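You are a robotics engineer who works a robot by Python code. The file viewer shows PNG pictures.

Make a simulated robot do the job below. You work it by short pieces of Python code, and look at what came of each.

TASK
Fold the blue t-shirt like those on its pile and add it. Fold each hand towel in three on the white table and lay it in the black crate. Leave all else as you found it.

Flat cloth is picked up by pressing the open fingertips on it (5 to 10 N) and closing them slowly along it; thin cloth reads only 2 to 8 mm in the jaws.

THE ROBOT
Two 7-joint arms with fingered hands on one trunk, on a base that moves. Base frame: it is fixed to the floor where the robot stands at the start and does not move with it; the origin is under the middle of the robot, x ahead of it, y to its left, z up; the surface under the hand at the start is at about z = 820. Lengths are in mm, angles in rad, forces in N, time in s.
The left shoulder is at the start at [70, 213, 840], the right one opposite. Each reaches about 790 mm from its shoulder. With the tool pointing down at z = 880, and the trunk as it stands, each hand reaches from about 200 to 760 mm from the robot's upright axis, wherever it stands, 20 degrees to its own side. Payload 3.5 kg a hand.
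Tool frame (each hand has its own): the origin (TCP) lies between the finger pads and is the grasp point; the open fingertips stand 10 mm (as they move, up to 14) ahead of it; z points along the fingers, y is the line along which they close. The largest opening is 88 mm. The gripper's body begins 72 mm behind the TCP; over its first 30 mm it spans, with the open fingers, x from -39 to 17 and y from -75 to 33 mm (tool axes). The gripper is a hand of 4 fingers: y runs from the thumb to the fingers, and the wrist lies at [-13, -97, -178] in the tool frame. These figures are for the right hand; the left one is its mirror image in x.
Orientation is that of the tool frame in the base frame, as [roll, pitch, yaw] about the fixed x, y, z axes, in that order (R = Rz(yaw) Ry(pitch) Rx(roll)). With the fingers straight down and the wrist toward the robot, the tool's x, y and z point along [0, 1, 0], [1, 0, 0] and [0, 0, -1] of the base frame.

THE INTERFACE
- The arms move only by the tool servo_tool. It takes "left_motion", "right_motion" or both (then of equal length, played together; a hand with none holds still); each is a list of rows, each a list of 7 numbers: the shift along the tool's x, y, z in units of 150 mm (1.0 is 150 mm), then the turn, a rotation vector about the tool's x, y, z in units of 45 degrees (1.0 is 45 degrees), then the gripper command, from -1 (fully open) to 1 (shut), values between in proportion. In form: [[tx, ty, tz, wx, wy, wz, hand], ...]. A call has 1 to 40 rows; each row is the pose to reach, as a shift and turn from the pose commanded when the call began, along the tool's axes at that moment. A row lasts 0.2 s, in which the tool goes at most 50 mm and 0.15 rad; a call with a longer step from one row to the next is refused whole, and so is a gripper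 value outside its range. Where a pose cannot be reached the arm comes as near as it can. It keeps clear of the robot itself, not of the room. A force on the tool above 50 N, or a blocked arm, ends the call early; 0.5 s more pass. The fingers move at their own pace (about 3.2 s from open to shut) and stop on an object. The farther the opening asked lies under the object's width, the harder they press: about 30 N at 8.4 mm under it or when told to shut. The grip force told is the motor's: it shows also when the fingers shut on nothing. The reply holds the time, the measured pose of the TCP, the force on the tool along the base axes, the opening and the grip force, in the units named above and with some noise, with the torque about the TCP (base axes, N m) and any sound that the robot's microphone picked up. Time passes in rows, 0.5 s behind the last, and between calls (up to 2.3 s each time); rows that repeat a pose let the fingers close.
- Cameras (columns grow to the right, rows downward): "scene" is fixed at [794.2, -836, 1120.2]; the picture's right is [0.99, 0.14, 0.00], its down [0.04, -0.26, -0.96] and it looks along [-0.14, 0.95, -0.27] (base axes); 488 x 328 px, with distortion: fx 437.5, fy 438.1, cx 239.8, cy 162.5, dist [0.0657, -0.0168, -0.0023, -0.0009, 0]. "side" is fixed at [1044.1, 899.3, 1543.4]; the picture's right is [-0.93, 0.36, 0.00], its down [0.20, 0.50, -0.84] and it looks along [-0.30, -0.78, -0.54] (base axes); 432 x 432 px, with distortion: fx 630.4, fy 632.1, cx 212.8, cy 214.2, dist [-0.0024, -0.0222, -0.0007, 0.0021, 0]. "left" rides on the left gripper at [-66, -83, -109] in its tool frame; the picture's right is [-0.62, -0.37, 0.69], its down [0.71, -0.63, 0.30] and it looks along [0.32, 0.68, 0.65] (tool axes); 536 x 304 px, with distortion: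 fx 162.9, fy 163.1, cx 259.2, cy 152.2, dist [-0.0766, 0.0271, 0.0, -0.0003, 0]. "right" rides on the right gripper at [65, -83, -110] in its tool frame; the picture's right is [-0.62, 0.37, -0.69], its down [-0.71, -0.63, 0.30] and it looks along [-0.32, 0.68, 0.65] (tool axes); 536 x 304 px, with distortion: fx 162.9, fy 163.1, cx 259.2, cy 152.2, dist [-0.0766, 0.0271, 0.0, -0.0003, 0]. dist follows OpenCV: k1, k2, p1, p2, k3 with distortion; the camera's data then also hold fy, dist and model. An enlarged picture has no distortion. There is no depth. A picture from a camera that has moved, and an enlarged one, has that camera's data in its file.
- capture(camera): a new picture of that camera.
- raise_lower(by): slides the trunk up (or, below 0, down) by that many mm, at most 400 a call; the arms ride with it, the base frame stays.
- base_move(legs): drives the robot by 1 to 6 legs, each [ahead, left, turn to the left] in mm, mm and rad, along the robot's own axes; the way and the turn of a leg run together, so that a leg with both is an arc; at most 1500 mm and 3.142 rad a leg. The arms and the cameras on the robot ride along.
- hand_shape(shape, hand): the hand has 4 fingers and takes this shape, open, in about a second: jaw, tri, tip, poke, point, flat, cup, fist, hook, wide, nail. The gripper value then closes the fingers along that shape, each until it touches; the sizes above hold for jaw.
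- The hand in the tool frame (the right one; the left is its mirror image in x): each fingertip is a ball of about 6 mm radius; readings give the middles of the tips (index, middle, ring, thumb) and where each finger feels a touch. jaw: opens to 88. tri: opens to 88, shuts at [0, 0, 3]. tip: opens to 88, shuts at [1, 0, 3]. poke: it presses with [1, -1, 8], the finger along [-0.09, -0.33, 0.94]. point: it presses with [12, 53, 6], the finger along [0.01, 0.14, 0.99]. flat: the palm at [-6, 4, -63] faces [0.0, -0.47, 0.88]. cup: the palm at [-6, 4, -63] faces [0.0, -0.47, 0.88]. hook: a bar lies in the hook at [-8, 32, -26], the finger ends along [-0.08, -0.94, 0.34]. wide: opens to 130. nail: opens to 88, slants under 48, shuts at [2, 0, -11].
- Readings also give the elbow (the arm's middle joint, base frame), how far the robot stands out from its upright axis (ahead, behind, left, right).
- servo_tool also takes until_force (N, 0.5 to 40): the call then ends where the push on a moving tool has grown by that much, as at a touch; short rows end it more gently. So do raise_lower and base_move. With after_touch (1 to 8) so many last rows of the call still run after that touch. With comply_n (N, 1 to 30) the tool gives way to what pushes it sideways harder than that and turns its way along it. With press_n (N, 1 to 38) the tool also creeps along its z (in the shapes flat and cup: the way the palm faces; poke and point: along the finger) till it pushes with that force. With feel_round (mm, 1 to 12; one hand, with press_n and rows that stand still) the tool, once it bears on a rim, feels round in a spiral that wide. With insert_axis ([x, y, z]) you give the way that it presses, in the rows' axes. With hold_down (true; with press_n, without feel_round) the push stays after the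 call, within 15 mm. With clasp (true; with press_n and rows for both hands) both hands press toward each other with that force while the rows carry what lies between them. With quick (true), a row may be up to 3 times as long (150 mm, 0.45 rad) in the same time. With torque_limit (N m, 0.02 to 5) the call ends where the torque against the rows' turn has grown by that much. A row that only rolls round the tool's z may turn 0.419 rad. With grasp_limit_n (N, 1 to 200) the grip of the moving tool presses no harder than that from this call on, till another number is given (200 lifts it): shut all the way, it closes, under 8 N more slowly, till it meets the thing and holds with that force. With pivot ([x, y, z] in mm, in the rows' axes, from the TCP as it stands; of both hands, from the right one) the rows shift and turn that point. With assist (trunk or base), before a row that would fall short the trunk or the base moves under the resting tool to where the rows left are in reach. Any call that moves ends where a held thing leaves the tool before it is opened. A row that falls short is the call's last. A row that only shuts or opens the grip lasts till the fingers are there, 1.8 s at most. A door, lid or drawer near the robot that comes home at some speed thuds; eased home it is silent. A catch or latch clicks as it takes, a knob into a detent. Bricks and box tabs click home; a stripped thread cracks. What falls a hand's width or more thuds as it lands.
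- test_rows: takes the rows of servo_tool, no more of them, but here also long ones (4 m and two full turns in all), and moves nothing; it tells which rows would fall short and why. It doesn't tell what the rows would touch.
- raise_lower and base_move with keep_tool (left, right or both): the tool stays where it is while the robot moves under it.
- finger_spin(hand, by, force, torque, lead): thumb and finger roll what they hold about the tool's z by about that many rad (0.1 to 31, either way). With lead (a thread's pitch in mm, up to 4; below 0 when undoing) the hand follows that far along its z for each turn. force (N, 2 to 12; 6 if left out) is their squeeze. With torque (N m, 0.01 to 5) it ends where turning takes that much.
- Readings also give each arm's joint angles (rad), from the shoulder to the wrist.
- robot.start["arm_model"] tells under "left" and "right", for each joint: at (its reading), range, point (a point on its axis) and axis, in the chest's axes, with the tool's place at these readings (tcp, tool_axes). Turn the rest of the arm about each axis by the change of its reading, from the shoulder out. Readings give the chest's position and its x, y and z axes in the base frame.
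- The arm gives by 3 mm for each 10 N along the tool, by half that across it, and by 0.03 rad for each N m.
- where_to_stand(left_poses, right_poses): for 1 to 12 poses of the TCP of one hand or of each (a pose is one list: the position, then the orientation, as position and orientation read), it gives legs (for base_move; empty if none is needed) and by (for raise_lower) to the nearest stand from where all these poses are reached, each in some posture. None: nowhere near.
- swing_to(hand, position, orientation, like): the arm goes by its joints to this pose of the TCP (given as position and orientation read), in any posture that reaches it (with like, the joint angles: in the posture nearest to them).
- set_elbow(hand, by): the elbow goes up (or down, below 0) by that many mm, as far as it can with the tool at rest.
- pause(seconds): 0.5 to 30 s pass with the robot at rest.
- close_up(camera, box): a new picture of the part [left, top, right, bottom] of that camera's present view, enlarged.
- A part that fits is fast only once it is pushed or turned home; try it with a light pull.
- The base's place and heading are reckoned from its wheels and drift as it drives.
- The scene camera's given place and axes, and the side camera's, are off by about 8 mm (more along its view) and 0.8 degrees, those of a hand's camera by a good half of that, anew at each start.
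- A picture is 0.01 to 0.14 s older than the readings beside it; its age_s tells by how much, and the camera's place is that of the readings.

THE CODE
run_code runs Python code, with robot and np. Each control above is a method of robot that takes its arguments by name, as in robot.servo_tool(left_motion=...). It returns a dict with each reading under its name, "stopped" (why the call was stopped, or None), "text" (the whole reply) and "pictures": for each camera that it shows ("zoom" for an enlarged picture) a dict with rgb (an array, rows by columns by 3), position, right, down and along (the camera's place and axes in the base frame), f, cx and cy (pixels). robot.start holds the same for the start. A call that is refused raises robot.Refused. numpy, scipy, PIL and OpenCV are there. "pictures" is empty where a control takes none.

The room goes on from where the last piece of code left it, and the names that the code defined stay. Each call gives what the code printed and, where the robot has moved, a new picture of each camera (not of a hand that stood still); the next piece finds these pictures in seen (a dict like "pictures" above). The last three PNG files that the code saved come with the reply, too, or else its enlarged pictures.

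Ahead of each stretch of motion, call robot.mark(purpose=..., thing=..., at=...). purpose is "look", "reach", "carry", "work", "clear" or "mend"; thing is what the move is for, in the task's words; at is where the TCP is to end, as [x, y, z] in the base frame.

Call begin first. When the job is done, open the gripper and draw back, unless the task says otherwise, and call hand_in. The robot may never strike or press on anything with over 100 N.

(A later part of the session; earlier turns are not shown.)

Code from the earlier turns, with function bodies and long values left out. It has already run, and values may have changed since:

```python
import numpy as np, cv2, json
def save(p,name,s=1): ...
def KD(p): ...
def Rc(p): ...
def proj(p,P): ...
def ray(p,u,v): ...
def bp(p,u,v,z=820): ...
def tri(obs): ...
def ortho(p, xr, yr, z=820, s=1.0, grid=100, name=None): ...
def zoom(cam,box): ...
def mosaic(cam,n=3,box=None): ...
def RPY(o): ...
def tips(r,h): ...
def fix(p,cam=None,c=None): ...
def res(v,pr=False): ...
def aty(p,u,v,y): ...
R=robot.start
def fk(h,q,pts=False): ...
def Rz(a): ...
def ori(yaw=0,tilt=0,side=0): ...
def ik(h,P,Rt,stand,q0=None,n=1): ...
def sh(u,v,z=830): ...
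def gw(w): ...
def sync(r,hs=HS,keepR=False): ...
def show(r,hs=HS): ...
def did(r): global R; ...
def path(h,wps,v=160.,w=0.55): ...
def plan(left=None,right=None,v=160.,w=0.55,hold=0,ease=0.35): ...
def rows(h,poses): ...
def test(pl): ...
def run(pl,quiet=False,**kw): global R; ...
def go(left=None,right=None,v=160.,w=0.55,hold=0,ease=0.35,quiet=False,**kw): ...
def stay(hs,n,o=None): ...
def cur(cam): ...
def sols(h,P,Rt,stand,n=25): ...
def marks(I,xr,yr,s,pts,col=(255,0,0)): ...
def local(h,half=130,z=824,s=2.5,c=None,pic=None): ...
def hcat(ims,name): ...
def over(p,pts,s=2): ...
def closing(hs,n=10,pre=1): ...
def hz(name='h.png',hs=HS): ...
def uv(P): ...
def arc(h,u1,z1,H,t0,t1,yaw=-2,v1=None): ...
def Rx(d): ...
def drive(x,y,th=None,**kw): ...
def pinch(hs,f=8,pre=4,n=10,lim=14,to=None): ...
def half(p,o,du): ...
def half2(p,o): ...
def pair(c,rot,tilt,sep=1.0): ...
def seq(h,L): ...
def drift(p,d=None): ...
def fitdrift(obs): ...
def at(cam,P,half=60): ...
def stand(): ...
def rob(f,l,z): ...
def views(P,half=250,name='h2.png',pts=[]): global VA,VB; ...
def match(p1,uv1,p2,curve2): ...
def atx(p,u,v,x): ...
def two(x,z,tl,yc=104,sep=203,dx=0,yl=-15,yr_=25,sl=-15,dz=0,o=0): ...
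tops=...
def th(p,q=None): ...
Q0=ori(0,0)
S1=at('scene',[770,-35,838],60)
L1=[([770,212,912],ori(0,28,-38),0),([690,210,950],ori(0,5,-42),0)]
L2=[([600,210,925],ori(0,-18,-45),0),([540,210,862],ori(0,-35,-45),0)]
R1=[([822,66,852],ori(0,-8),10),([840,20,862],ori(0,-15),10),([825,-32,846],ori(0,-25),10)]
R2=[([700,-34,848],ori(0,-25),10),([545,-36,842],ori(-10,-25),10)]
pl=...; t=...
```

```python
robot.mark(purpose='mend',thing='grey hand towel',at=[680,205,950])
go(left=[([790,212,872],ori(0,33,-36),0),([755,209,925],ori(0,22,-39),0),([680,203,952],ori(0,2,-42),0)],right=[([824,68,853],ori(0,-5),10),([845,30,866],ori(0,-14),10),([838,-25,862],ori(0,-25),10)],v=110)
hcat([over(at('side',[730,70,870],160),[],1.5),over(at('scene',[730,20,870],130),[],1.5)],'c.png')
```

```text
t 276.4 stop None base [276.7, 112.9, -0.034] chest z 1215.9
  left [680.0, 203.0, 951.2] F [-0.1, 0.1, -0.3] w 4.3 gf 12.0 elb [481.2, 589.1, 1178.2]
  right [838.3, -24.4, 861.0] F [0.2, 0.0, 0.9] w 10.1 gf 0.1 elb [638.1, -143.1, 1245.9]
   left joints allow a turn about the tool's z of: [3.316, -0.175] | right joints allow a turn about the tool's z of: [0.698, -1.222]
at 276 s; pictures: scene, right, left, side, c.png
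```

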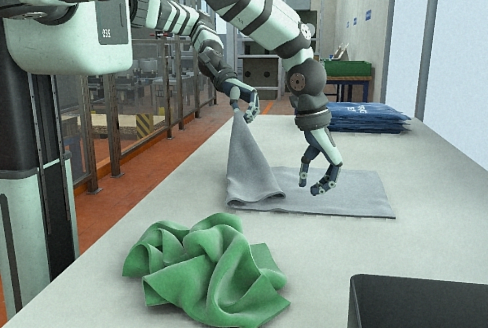

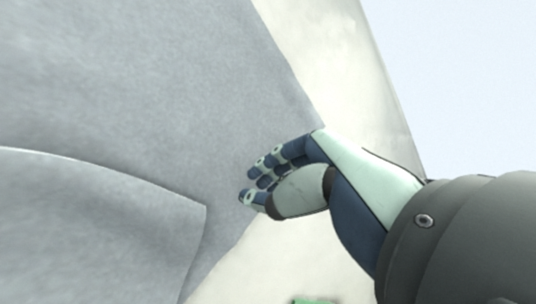

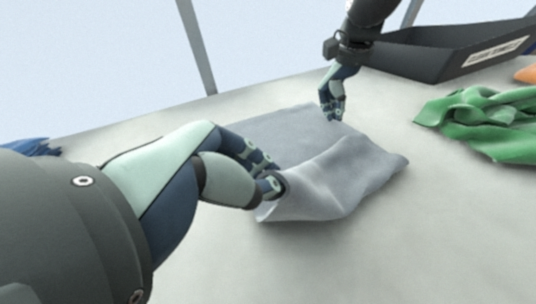

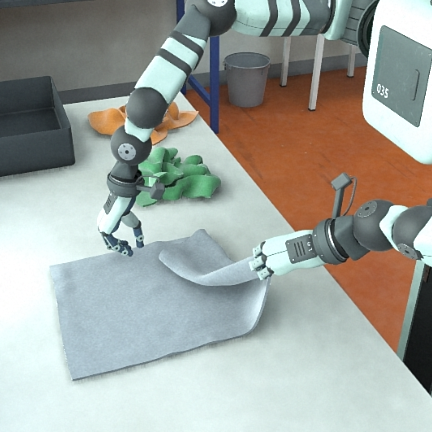

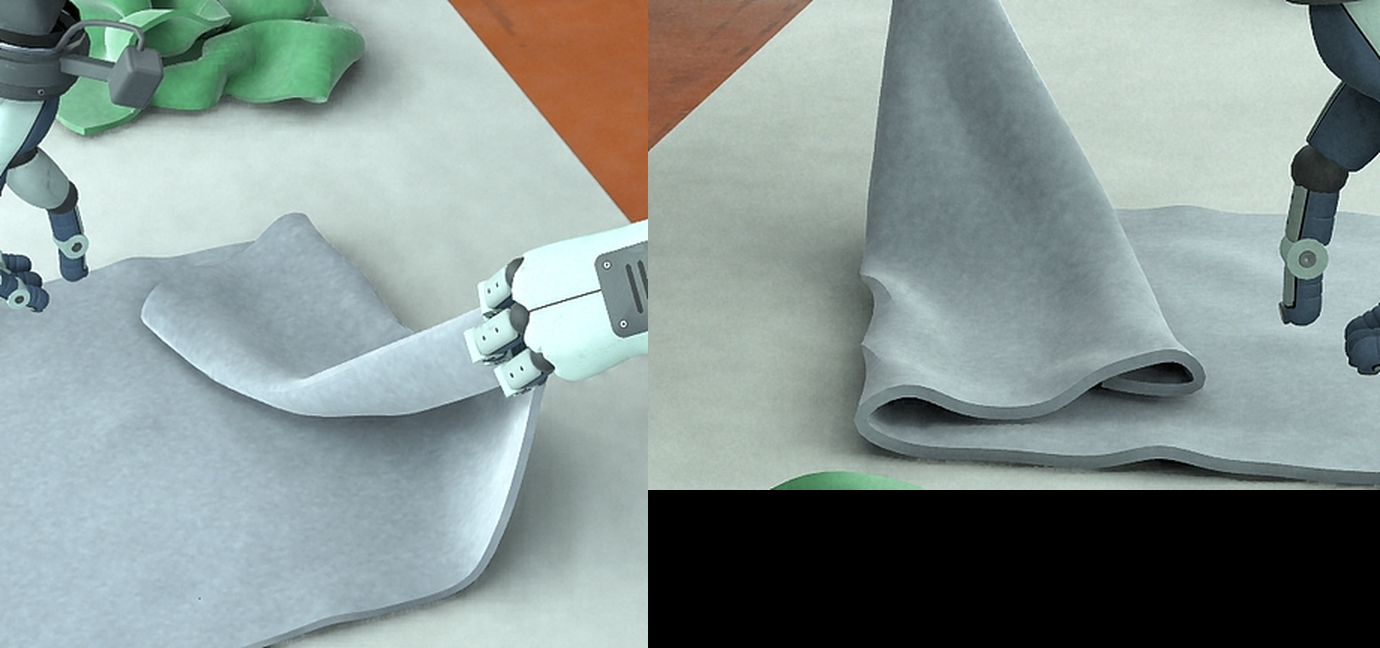

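```python
robot.mark(purpose='mend',thing='grey hand towel',at=[545,208,868])
pl=plan(left=[([600,206,927],ori(0,-18,-45),0),([545,208,868],ori(0,-35,-45),0)],right=[([815,55,856],ori(0,-25),10),([765,75,845],ori(0,-28),10)],v=110)
t=test(pl); print(t['text'][:50])
run(pl)
hcat([over(at('side',[680,70,860],190),[],1.5),over(at('scene',[680,20,860],170),[],1.5)],'d.png')
```

```text
8 rows: every row is in reach
left fingertips at the last pose, as now bent (base frame): [[552.0, 202.0, 865.0], [546.0, 213.0, 856.0], [538.0, 225.0, 852.0], [542.0, 207.0, 870.0]]
right fingertips at the last pose, as now bent (base frame): [[773.0, 80.0, 835.0], [774.0, 65.0, 836.0], [775.0, 52.0, 839.0], [754.0, 75.0, 847.0]]
every row is in reach
left fingertips at the last 
t 278.5 stop None base [276.7, 112.9, -0.034] chest z 1216.4
  left [545.5, 208.4, 866.6] F [-0.1, 0.3, 0.1] w 4.4 gf 11.8 elb [477.9, 587.9, 1165.2]
  right [765.3, 75.1, 844.3] F [0.3, -0.2, 0.8] w 10.1 gf 0.2 elb [641.2, -95.0, 1242.0]
   left joints allow a turn about the tool's z of: [3.665, -3.84] | right joints allow a turn about the tool's z of: [0.698, -1.745]
at 278 s; pictures: scene, right, left, side, d.png
```

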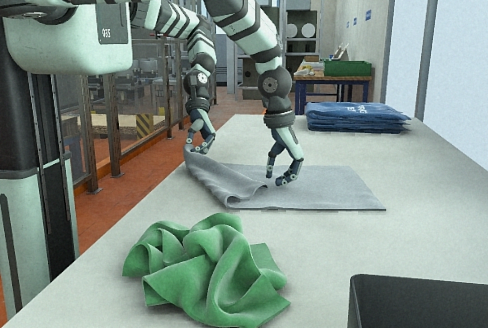

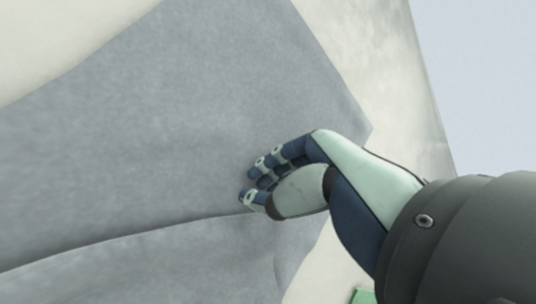

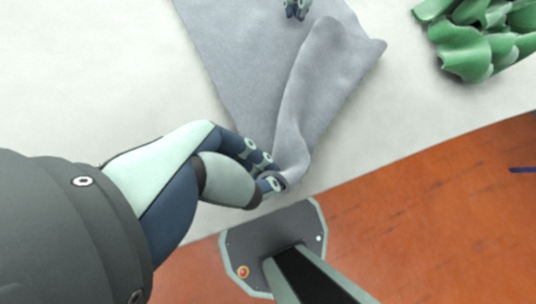

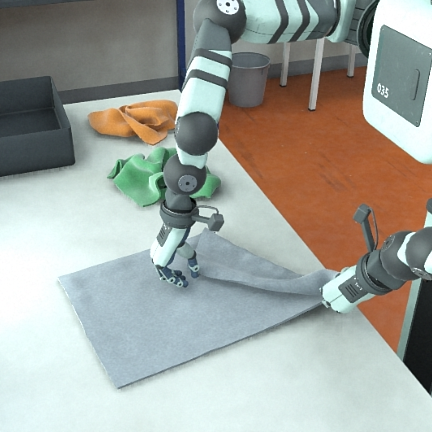

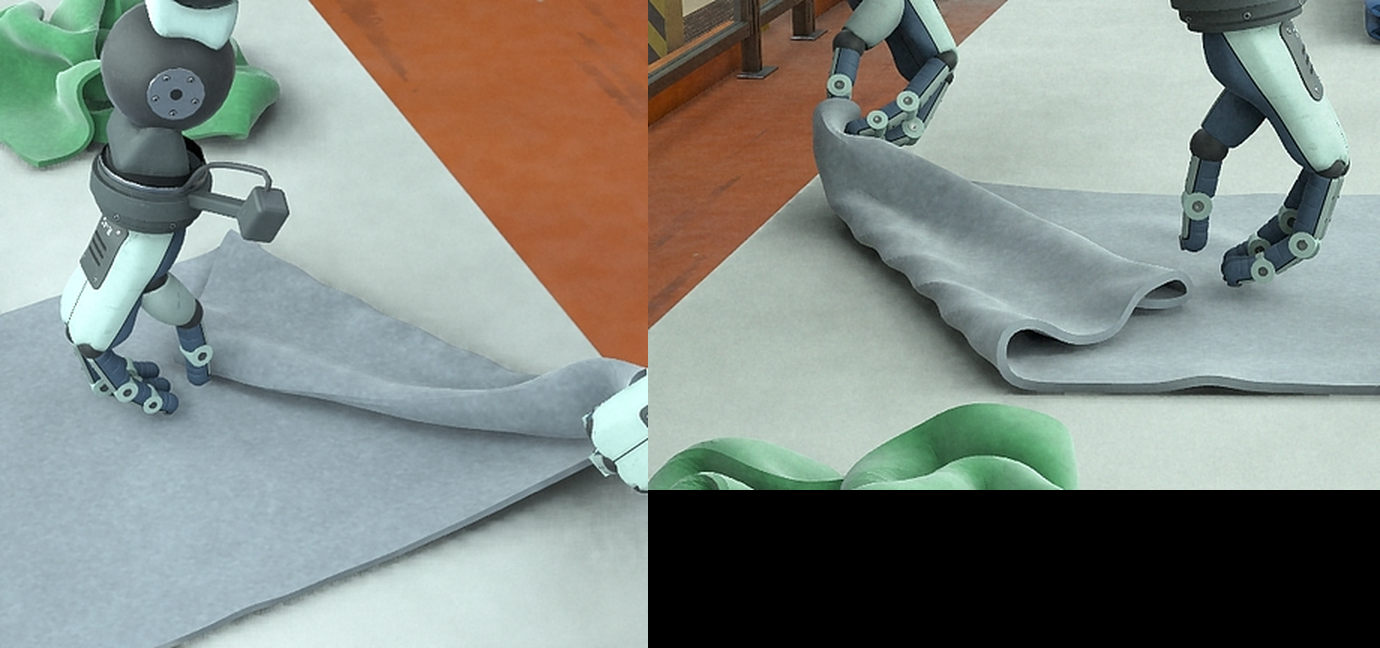

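```python
S1=at('scene',[735,10,838],70); ZL=fix(zoom('left',[270,0,400,100]),'left')
hcat([over(S1,[],1.6),over(ZL,[],1.6)],'c.png')
tops((480,1080),(-200,330),z=826,s=1.1)
hcat([local('right',130,840,c=[745,50,0])],'l.png')
```

```text
at 278 s; pictures: c.png, o.png, l.png
```

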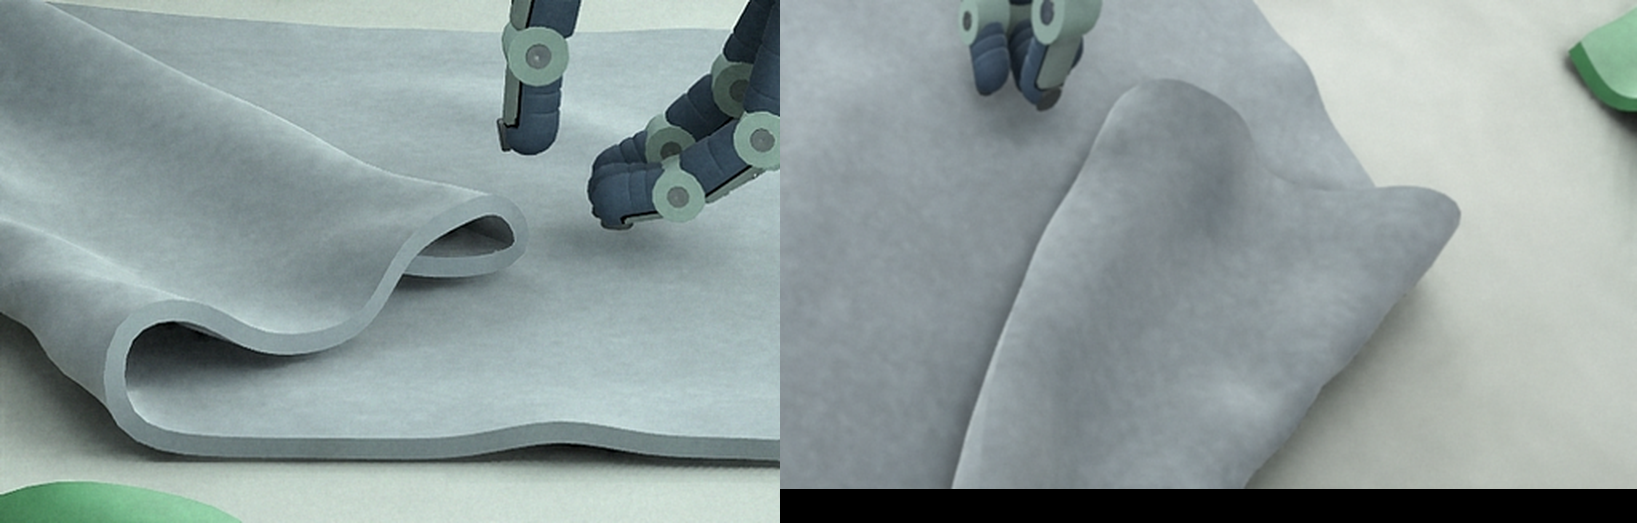

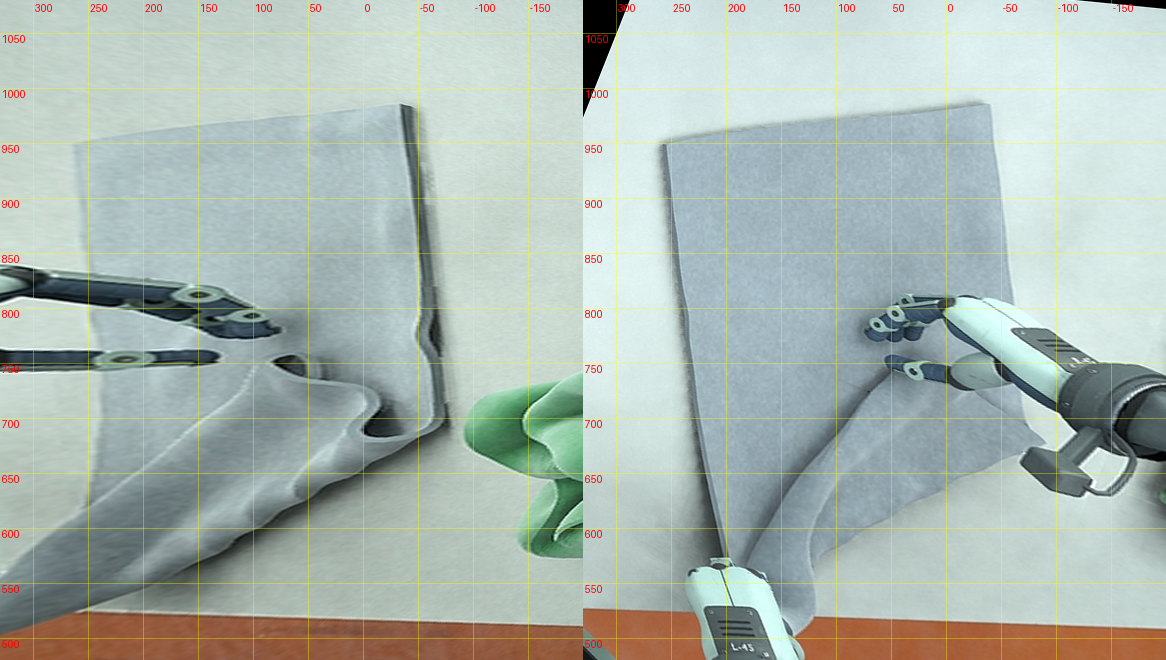

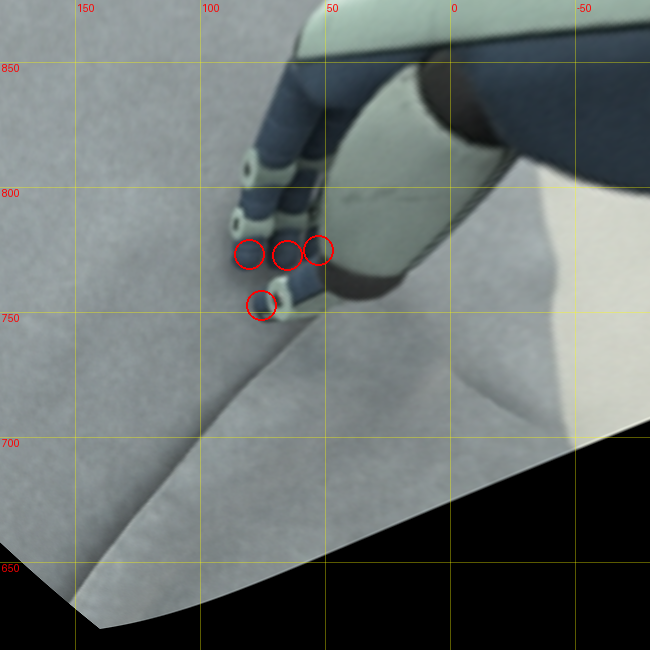

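```python
QR=ori(40,-15)
pl=plan(right=[([757,70,868],ori(15,-22),46),([732,48,868],QR,46),([730,46,842],QR,46)],v=70,w=0.5)
t=test(pl); print(t['text'][:50],len(pl['right']))
robot.mark(purpose='mend',thing='grey hand towel',at=[730,46,842])
run(pl); print(tips(R,'right').round())
run(closing(['right'],7,pre=0),grasp_limit_n=12); print(R['right_fingertips'])
hcat([over(at('side',[730,40,845],90),[],1.3),over(at('scene',[730,30,845],90),[],1.5)],'d.png')
```

```text
10 rows: every row is in reach
right fingertips at the last pose, as now bent (base frame): [[735.0, 56.0, 834.0], [745.0, 45.0, 835.0], [753.0, 35.0, 838.0], [721.0, 38.0, 841.0]]
every row is in reach
right fingertips at the last 10
t 281.0 stop None base [276.7, 112.9, -0.034] chest z 1216.8
  right [730.8, 46.2, 841.1] F [0.2, 0.0, 0.9] w 44.9 gf 0.1 elb [631.8, -166.0, 1261.0]
   right joints allow a turn about the tool's z of: [1.571, -2.443]
[[749.  68. 830.]
 [758.  55. 831.]
 [767.  47. 834.]
 [709.  27. 845.]]
t 283.7 stop None base [276.7, 112.9, -0.034] chest z 1216.7
  right [730.8, 46.5, 840.9] F [0.4, -0.1, 0.7] w 10.0 gf 11.5 elb [631.8, -166.0, 1261.0]
   right joints allow a turn about the tool's z of: [1.571, -2.443]
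[[5.6, 11.0, 2.9], [-9.4, 10.8, 2.8], [-23.9, 7.5, -0.1], [0.8, -4.5, 1.3]]
at 284 s; pictures: scene, right, side, d.png
```

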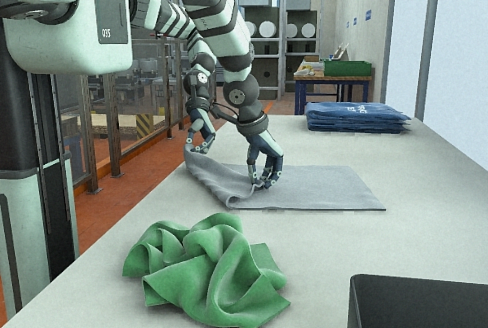

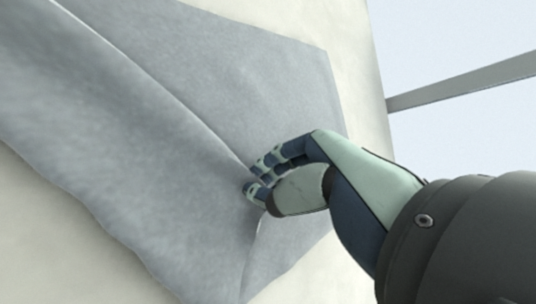

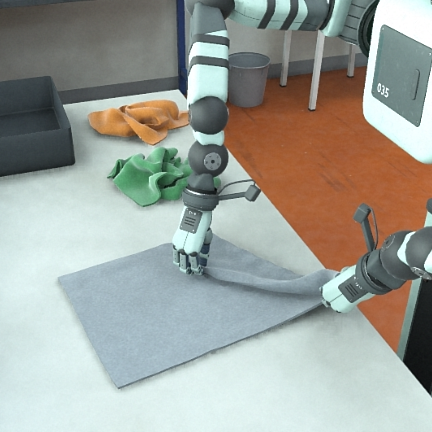

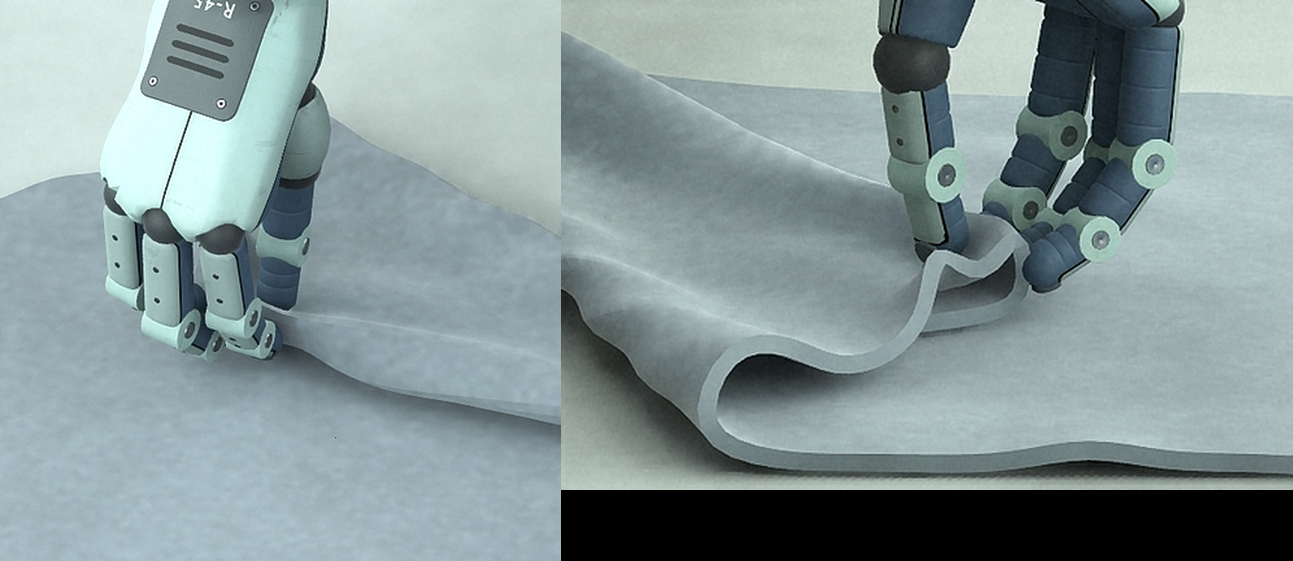

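```python
pl=plan(left=[([546,204,868],ori(0,-35,-45),0),([546,196,868],ori(0,-35,-45),0),([545,188,866],ori(0,-35,-45),0)],right=[([700,0,930],ori(28,-10),0),([625,-48,925],ori(14,-10),0),([575,-60,872],ori(6,-12),0)],v=130)
t=test(pl); print(t['text'][:50],len(pl['right']))
if 'every row' in t['text']:
    robot.mark(purpose='mend',thing='grey hand towel',at=[575,-60,872])
    run(pl)
    hcat([over(at('side',[620,70,850],210),[],1.5),over(at('scene',[620,20,850],170),[],1.5)],'c.png')
```

```text
11 rows: right hand would fall short: row 8, 9, 10, 11 (row 8: joint 4 at its end (1 is at the shoulder); short by 4.0 mm and 0.0 rad; the last pose is in reach with the trunk moved by 50.0 mm; with assist the robot looks for a place from which the rows are in reach)
left fingertips at the last pose, as now bent (base frame): [[552.0, 182.0, 863.0], [546.0, 193.0, 854.0], [538.0, 205.0, 850.0], [540.0, 187.0, 868.0]]
right fingertips at the last pose, as now bent (base frame): [[585.0, -53.0, 865.0], [586.0, -68.0, 865.0], [586.0, -83.0, 869.0], [570.0, -59.0, 871.0]]
right hand would fall short: row 8, 9, 10, 11 (row 11
at 284 s; pictures: scene, side
```

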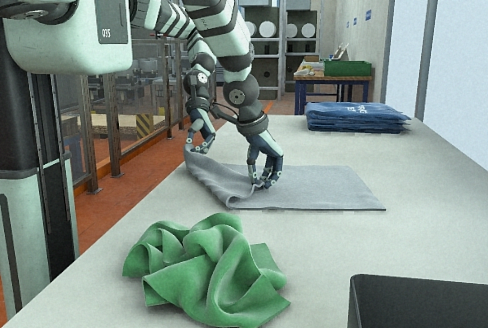

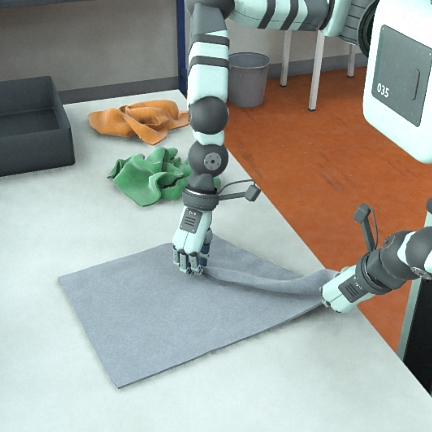

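```python
pl=plan(left=[([546,204,868],ori(0,-35,-45),0),([546,196,868],ori(0,-35,-45),0),([545,188,866],ori(0,-35,-45),0)],right=[([700,0,925],ori(28,-18,8),0),([625,-48,915],ori(14,-28,20),0),([572,-60,868],ori(6,-40,25),0)],v=130)
t=test(pl); print(t['text'][:300],len(pl['right']))
if 'every row' in t['text']:
    robot.mark(purpose='mend',thing='grey hand towel',at=[572,-60,868])
    run(pl)
    hcat([over(at('side',[620,70,850],210),[],1.5),over(at('scene',[620,20,850],170),[],1.5)],'c.png')
```

```text
11 rows: every row is in reach
left fingertips at the last pose, as now bent (base frame): [[552.0, 182.0, 863.0], [546.0, 193.0, 854.0], [538.0, 205.0, 850.0], [540.0, 187.0, 868.0]]
right fingertips at the last pose, as now bent (base frame): [[580.0, -52.0, 859.0], [577.0, -66.0, 855.0], [574.0, -81.0, 854.0], [568.0, -59.0, 869.0]]
every row is in reach
left fingertips at the last pose, as now bent (base frame): [[552.0, 182.0, 863.0], [546.0, 193.0, 854.0], [538.0, 205.0, 850.0], [540.0, 187.0, 868.0]]
right fingertips at the last pose, as now bent (base frame): [[580.0, -52.0, 859.0], [577.0, -66.0, 855.0], [574.0, -81.0, 85 11
t 287.3 stop None base [276.7, 112.9, -0.034] chest z 1215.6
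  left [545.5, 188.6, 864.6] F [-0.1, 0.4, -0.1] w 4.4 gf 11.5 elb [498.0, 576.0, 1157.0]
  right [572.1, -60.2, 866.5] F [0.2, 0.2, 2.1] w 6.1 gf 12.1 elb [538.1, -324.8, 1260.1]
   left joints allow a turn about the tool's z of: [3.665, -3.84] | right joints allow a turn about the tool's z of: [3.84, -3.84]
at 287 s; pictures: scene, right, left, side, c.png
```

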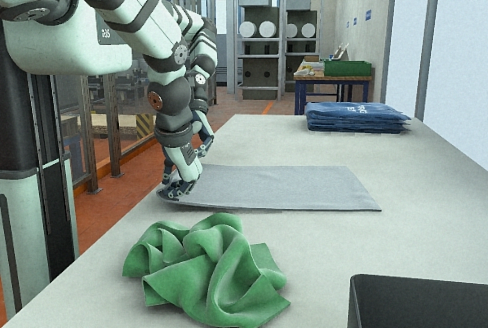

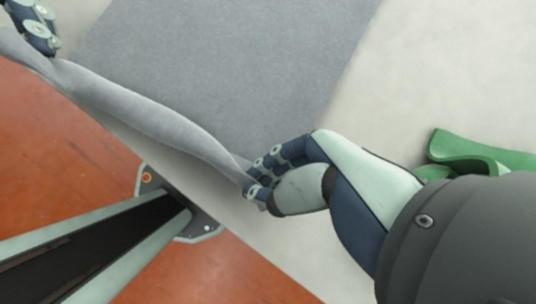

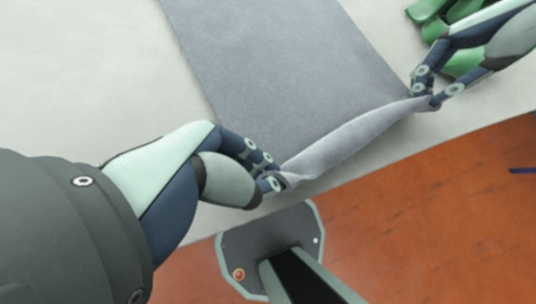

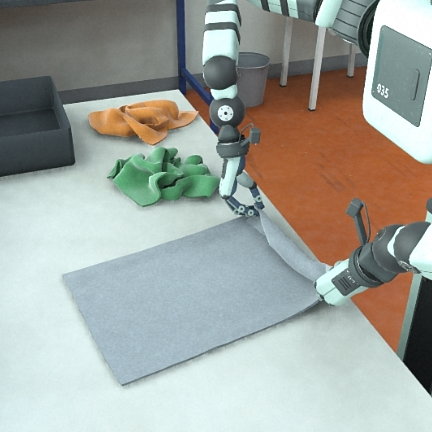

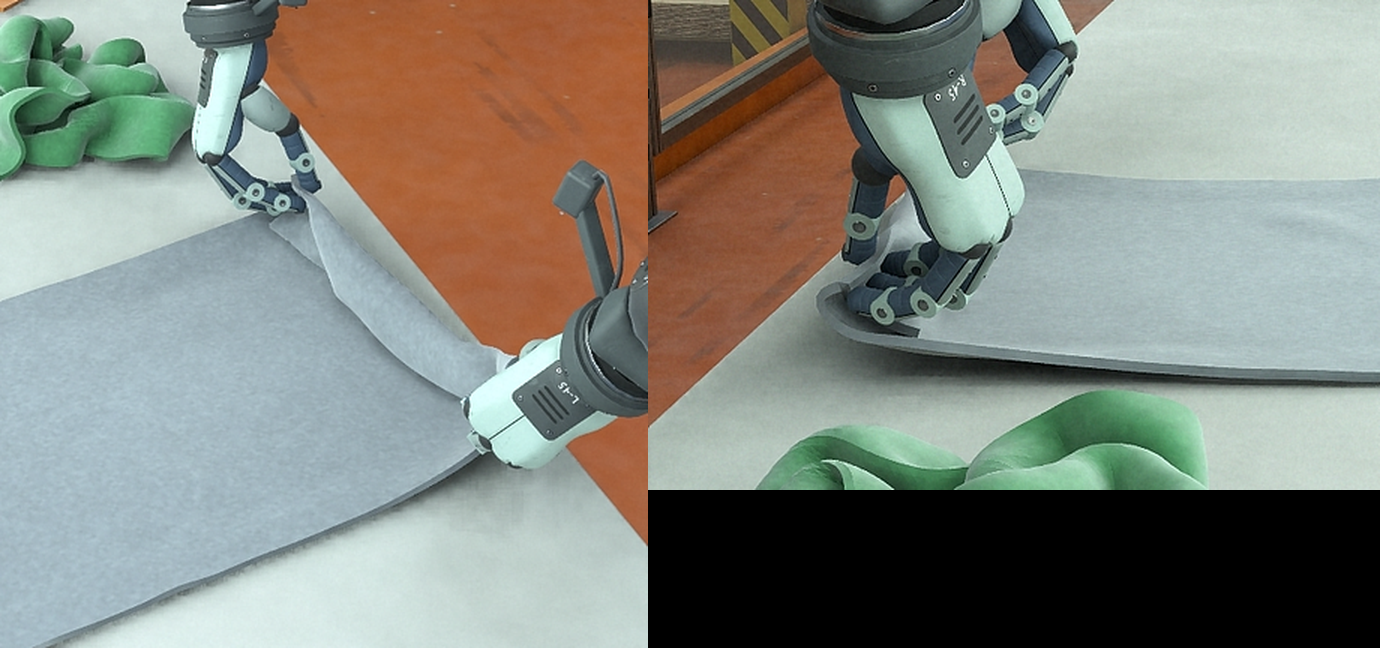

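```python
QLb=ori(0,-35,-45); QRb=ori(6,-40,25)
pl={'left':seq('left',[([545,188,866],QLb,40)]*3+[([540,190,867],QLb,40),([535,197,870],QLb,40),([532,210,878],QLb,40),([534,222,890],QLb,40),([540,228,900],QLb,40)]),
    'right':seq('right',[([572,-60,868],QRb,40)]*3+[([563,-61,866],QRb,40),([550,-62,866],QRb,40),([540,-66,872],QRb,40),([540,-72,886],QRb,40),([548,-76,898],QRb,40)])}
t=test(pl); print(t['text'][:300])
if 'every row' in t['text']:
    robot.mark(purpose='clear',thing='grey hand towel',at=[548,-76,898])
    run(pl)
    hcat([over(at('side',[600,70,850],210),[],1.5),over(at('scene',[600,20,850],170),[],1.5)],'d.png')
```

```text
8 rows: every row is in reach
left fingertips at the last pose, as now bent (base frame): [[547.0, 222.0, 897.0], [541.0, 233.0, 888.0], [533.0, 245.0, 884.0], [535.0, 227.0, 902.0]]
right fingertips at the last pose, as now bent (base frame): [[554.0, -68.0, 891.0], [552.0, -82.0, 886.0], [548.0, -96.0, 885.0], [542.0, -75.0, 900.0]]
every row is in reach
left fingertips at the last pose, as now bent (base frame): [[547.0, 222.0, 897.0], [541.0, 233.0, 888.0], [533.0, 245.0, 884.0], [535.0, 227.0, 902.0]]
right fingertips at the last pose, as now bent (base frame): [[554.0, -68.0, 891.0], [552.0, -82.0, 886.0], [548.0, -96.0, 88
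t 290.2 stop None base [276.7, 112.9, -0.034] chest z 1216.4
  left [541.1, 228.4, 898.4] F [-0.4, 0.7, 0.0] w 39.0 gf 0.1 elb [445.0, 602.9, 1186.9]
  right [549.1, -75.9, 896.1] F [-0.2, 0.5, 2.0] w 40.1 gf 0.1 elb [503.1, -349.0, 1273.0]
   left joints allow a turn about the tool's z of: [3.491, 0.0] | right joints allow a turn about the tool's z of: [3.491, -3.665]
at 290 s; pictures: scene, right, left, side, d.png
```

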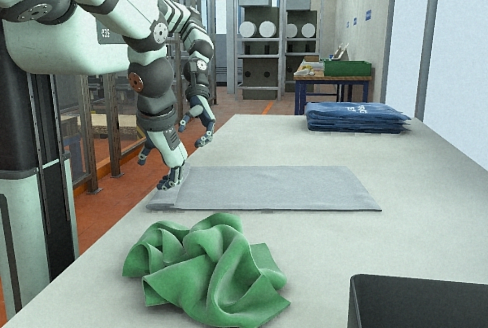

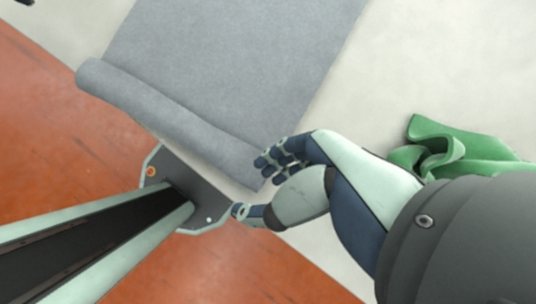

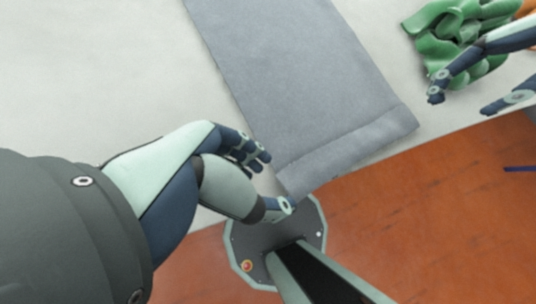

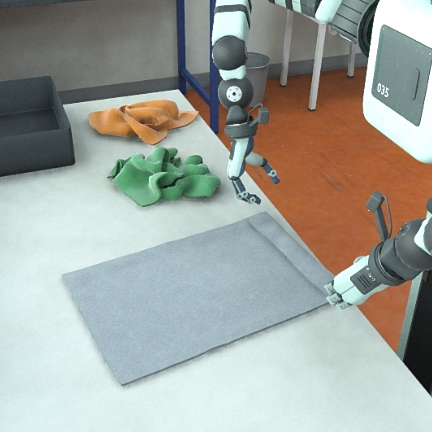

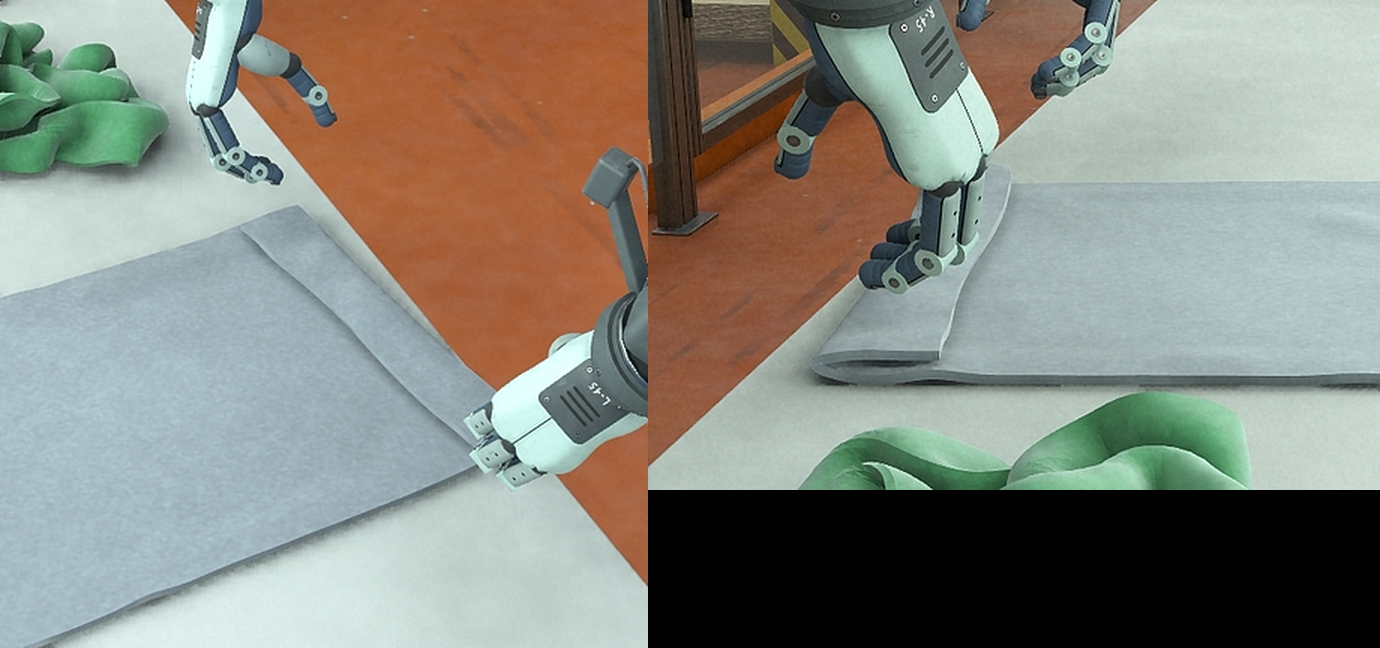

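```python
tops((470,1030),(-160,320),z=827,s=1.3)
hcat([local('left',130,832,c=[580,130,0]),local('right',130,832,c=[580,0,0])],'l.png')
S1=at('scene',[560,-85,830],60); hcat([over(S1,[],1.6)],'c.png')
```

```text
at 290 s; pictures: o.png, l.png, c.png
```

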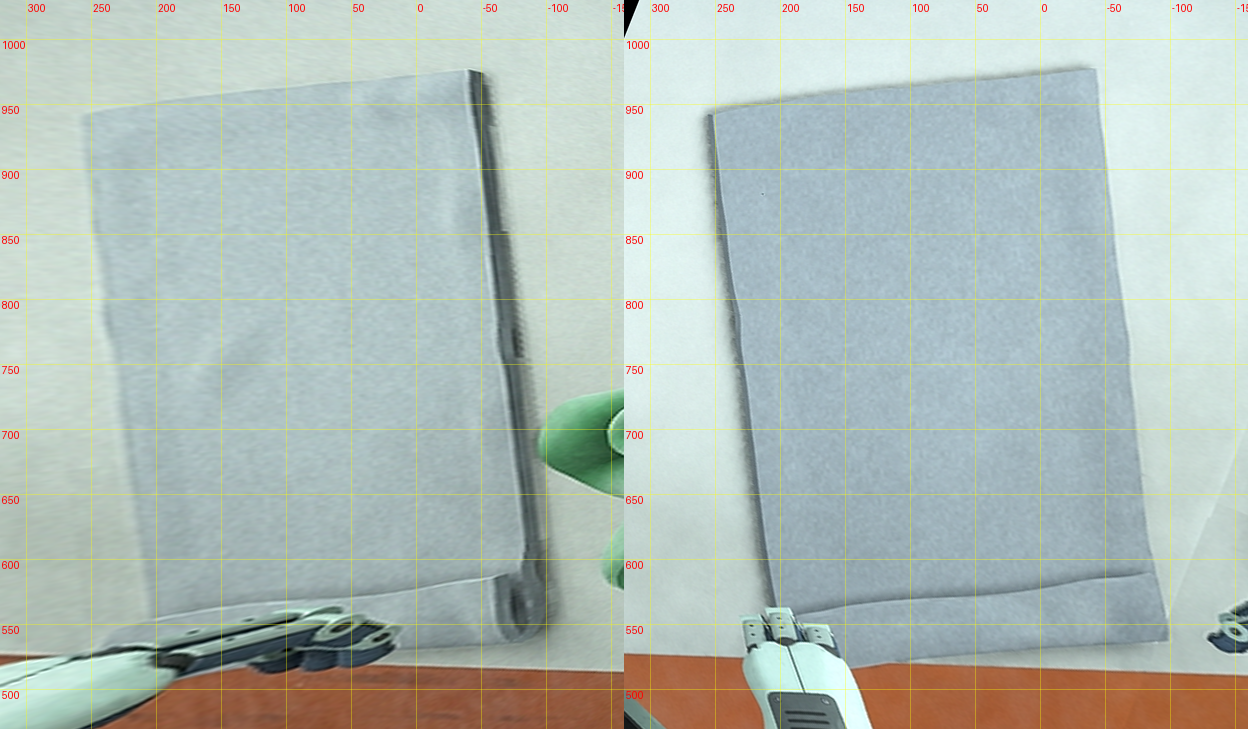

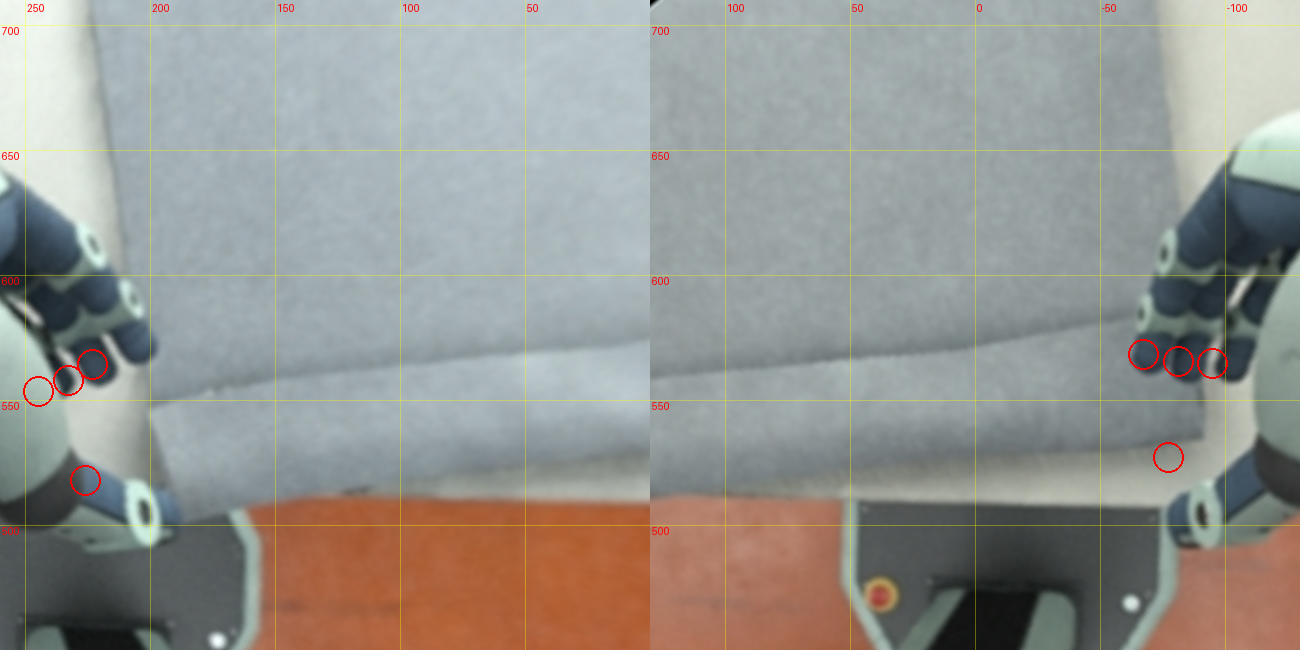

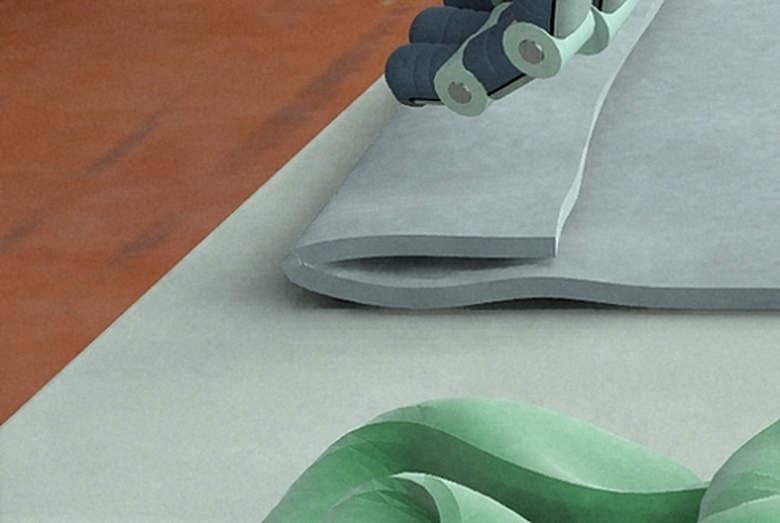

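```python
def tipat(h,p,q,o):
    return np.array(p,float)-q@np.array([0,o/2+6.5,3.0])
for tl in (-25,-35):
  for sd in (7,15,25):
    qL=ori(7,tl,-sd); qR=ori(7,tl,sd)
    pl=plan(left=[(tipat('l',[580,172,870],qL,30),qL,30),(tipat('l',[568,170,833],qL,30),qL,30),(tipat('l',[540,167,838],qL,30),qL,30)],
            right=[(tipat('r',[610,-52,870],qR,30),qR,30),(tipat('r',[598,-54,833],qR,30),qR,30),(tipat('r',[570,-57,838],qR,30),qR,30)],v=100)
    t=test(pl)['text']; print(tl,sd,t[:t.find('fingertips')][:330].replace('\n',' | '))
```

```text
10 rows: every row is in reach
left fingertips at the last pose, as now bent (base frame): [[545.0, 163.0, 836.0], [543.0, 177.0, 834.0], [543.0, 191.0, 835.0], [497.0, 162.0, 857.0]]
right fingertips at the last pose, as now bent (base frame): [[574.0, -51.0, 835.0], [575.0, -65.0, 834.0], [577.0, -79.0, 835.0], [527.0, -62.0, 858.0]]
-25 7 every row is in reach | left 
9 rows: left hand would fall short: row 2 (row 2: joint 4 at its end (1 is at the shoulder); short by 7.0 mm and 0.035 rad; another posture of the arm reaches the last pose; with assist the robot looks for a place from which the rows are in reach)
left fingertips at the last pose, as now bent (base frame): [[546.0, 164.0, 836.0], [542.0, 177.0, 833.0], [541.0, 191.0, 832.0], [497.0, 162.0, 857.0]]
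right fingertips at the last pose, as now bent (base frame): [[574.0, -51.0, 836.0], [574.0, -65.0, 833.0], [576.0, -79.0, 832.0], [527.0, -62.0, 858.0]]
-25 15 left hand would fall short: row 2 (row 2: joint 4 at its end (1 is at the shoulder); short by 7.0 mm and 0.035 rad; another posture of the arm reaches the last pose; with assist the robot looks for a place from which the rows are in reach) | left 
7 rows: left hand would fall short: row 2, 3 (row 2: joint 4 at its end (1 is at the shoulder); short by 21.0 mm and 0.105 rad; another posture of the arm reaches the last pose; with assist the robot looks for a place from which the rows are in reach)
left fingertips at the last pose, as now bent (base frame): [[546.0, 164.0, 837.0], [542.0, 176.0, 832.0], [540.0, 190.0, 828.0], [497.0, 162.0, 857.0]]
right fingertips at the last pose, as now bent (base frame): [[575.0, -52.0, 837.0], [574.0, -64.0, 831.0], [574.0, -78.0, 828.0], [527.0, -62.0, 858.0]]
-25 25 left hand would fall short: row 2, 3 (row 2: joint 4 at its end (1 is at the shoulder); short by 21.0 mm and 0.105 rad; another posture of the arm reaches the last pose; with assist the robot looks for a place from which the rows are in reach) | left 
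10 rows: every row is in reach
left fingertips at the last pose, as now bent (base frame): [[545.0, 163.0, 835.0], [542.0, 177.0, 833.0], [542.0, 191.0, 834.0], [501.0, 163.0, 865.0]]
right fingertips at the last pose, as now bent (base frame): [[574.0, -51.0, 835.0], [575.0, -65.0, 833.0], [577.0, -79.0, 834.0], [531.0, -61.0, 865.0]]
-35 7 every row is in reach | left 
8 rows: every row is in reach
left fingertips at the last pose, as now bent (base frame): [[545.0, 164.0, 835.0], [542.0, 177.0, 832.0], [540.0, 191.0, 831.0], [501.0, 163.0, 865.0]]
right fingertips at the last pose, as now bent (base frame): [[574.0, -51.0, 835.0], [574.0, -65.0, 832.0], [575.0, -79.0, 831.0], [531.0, -62.0, 865.0]]
-35 15 every row is in reach | left 
7 rows: every row is in reach
left fingertips at the last pose, as now bent (base frame): [[546.0, 164.0, 836.0], [541.0, 176.0, 831.0], [538.0, 190.0, 828.0], [501.0, 163.0, 865.0]]
right fingertips at the last pose, as now bent (base frame): [[575.0, -51.0, 836.0], [573.0, -64.0, 831.0], [573.0, -79.0, 828.0], [531.0, -62.0, 865.0]]
-35 25 every row is in reach | left
at 290 s; pictures: scene, side
```

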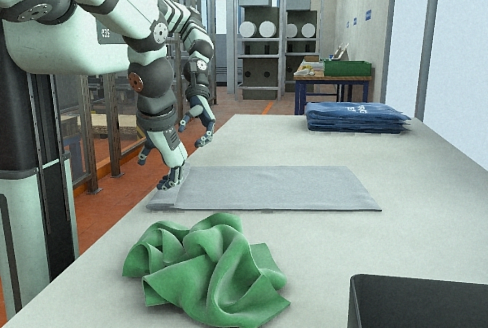

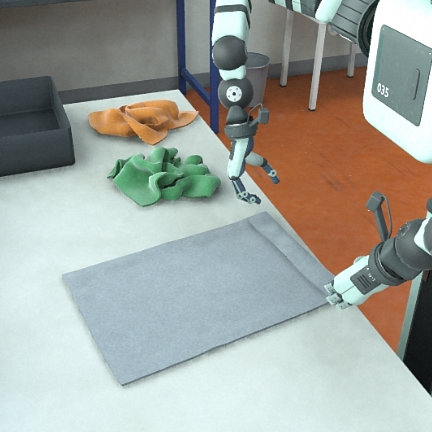

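```python
qL=ori(7,-30,-4); qR=ori(7,-30,4)
a=tipat('l',[568,172,832],qL,30); b=tipat('r',[599,-54,832],qR,30)
pl=plan(left=[(tipat('l',[582,174,866],qL,30),qL,30),(a,qL,30)],right=[(tipat('r',[610,-52,866],qR,30),qR,30),(b,qR,30)],v=90,hold=2)
t=test(pl)['text']; print(t[:100])
if 'every row' in t:
    robot.mark(purpose='reach',thing='grey hand towel',at=a.round().tolist())
    run(pl); print(tips(R,'left').round(),tips(R,'right').round())
    hcat([over(at('scene',[575,-60,835],60),[],1.5),over(at('side',[555,175,835],60),[],1.3)],'d.png')
    hz('h.png')
```

```text
11 rows: every row is in reach
left fingertips at the last pose, as now bent (base frame): [[573.0, 168.0, 829.0], [571.0, 182.0, 828.0], [571.0, 196.0, 829.0], [527.0, 168.0, 855.0]]
right fingertips at the last pose, as now bent (base frame): [[603.0, -48.0, 829.0], [604.0, -62.0, 828.0], [607.0, -76.0, 830.0], [558.0, -59.0, 856.0]]
every row is in reach
left fingertips at the last pose, as now bent (base frame): [[573.0, 168.0, 82
t 293.4 stop None base [276.7, 112.9, -0.034] chest z 1218.0
  left [551.0, 170.5, 844.6] F [0.1, 0.5, 0.1] w 29.8 gf 0.1 elb [650.8, 373.0, 1208.0]
  right [582.3, -56.3, 843.8] F [0.3, -0.3, 1.7] w 29.5 gf 0.0 elb [598.9, -249.0, 1271.0]
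   left joints allow a turn about the tool's z of: [3.84, -3.491] | right joints allow a turn about the tool's z of: [3.84, -3.491]
[[569. 168. 832.]
 [566. 182. 830.]
 [567. 195. 832.]
 [530. 167. 853.]] [[598. -48. 831.]
 [599. -64. 830.]
 [603. -77. 832.]
 [562. -58. 851.]]
at 293 s; pictures: scene, right, left, side, d.png, h.png
```

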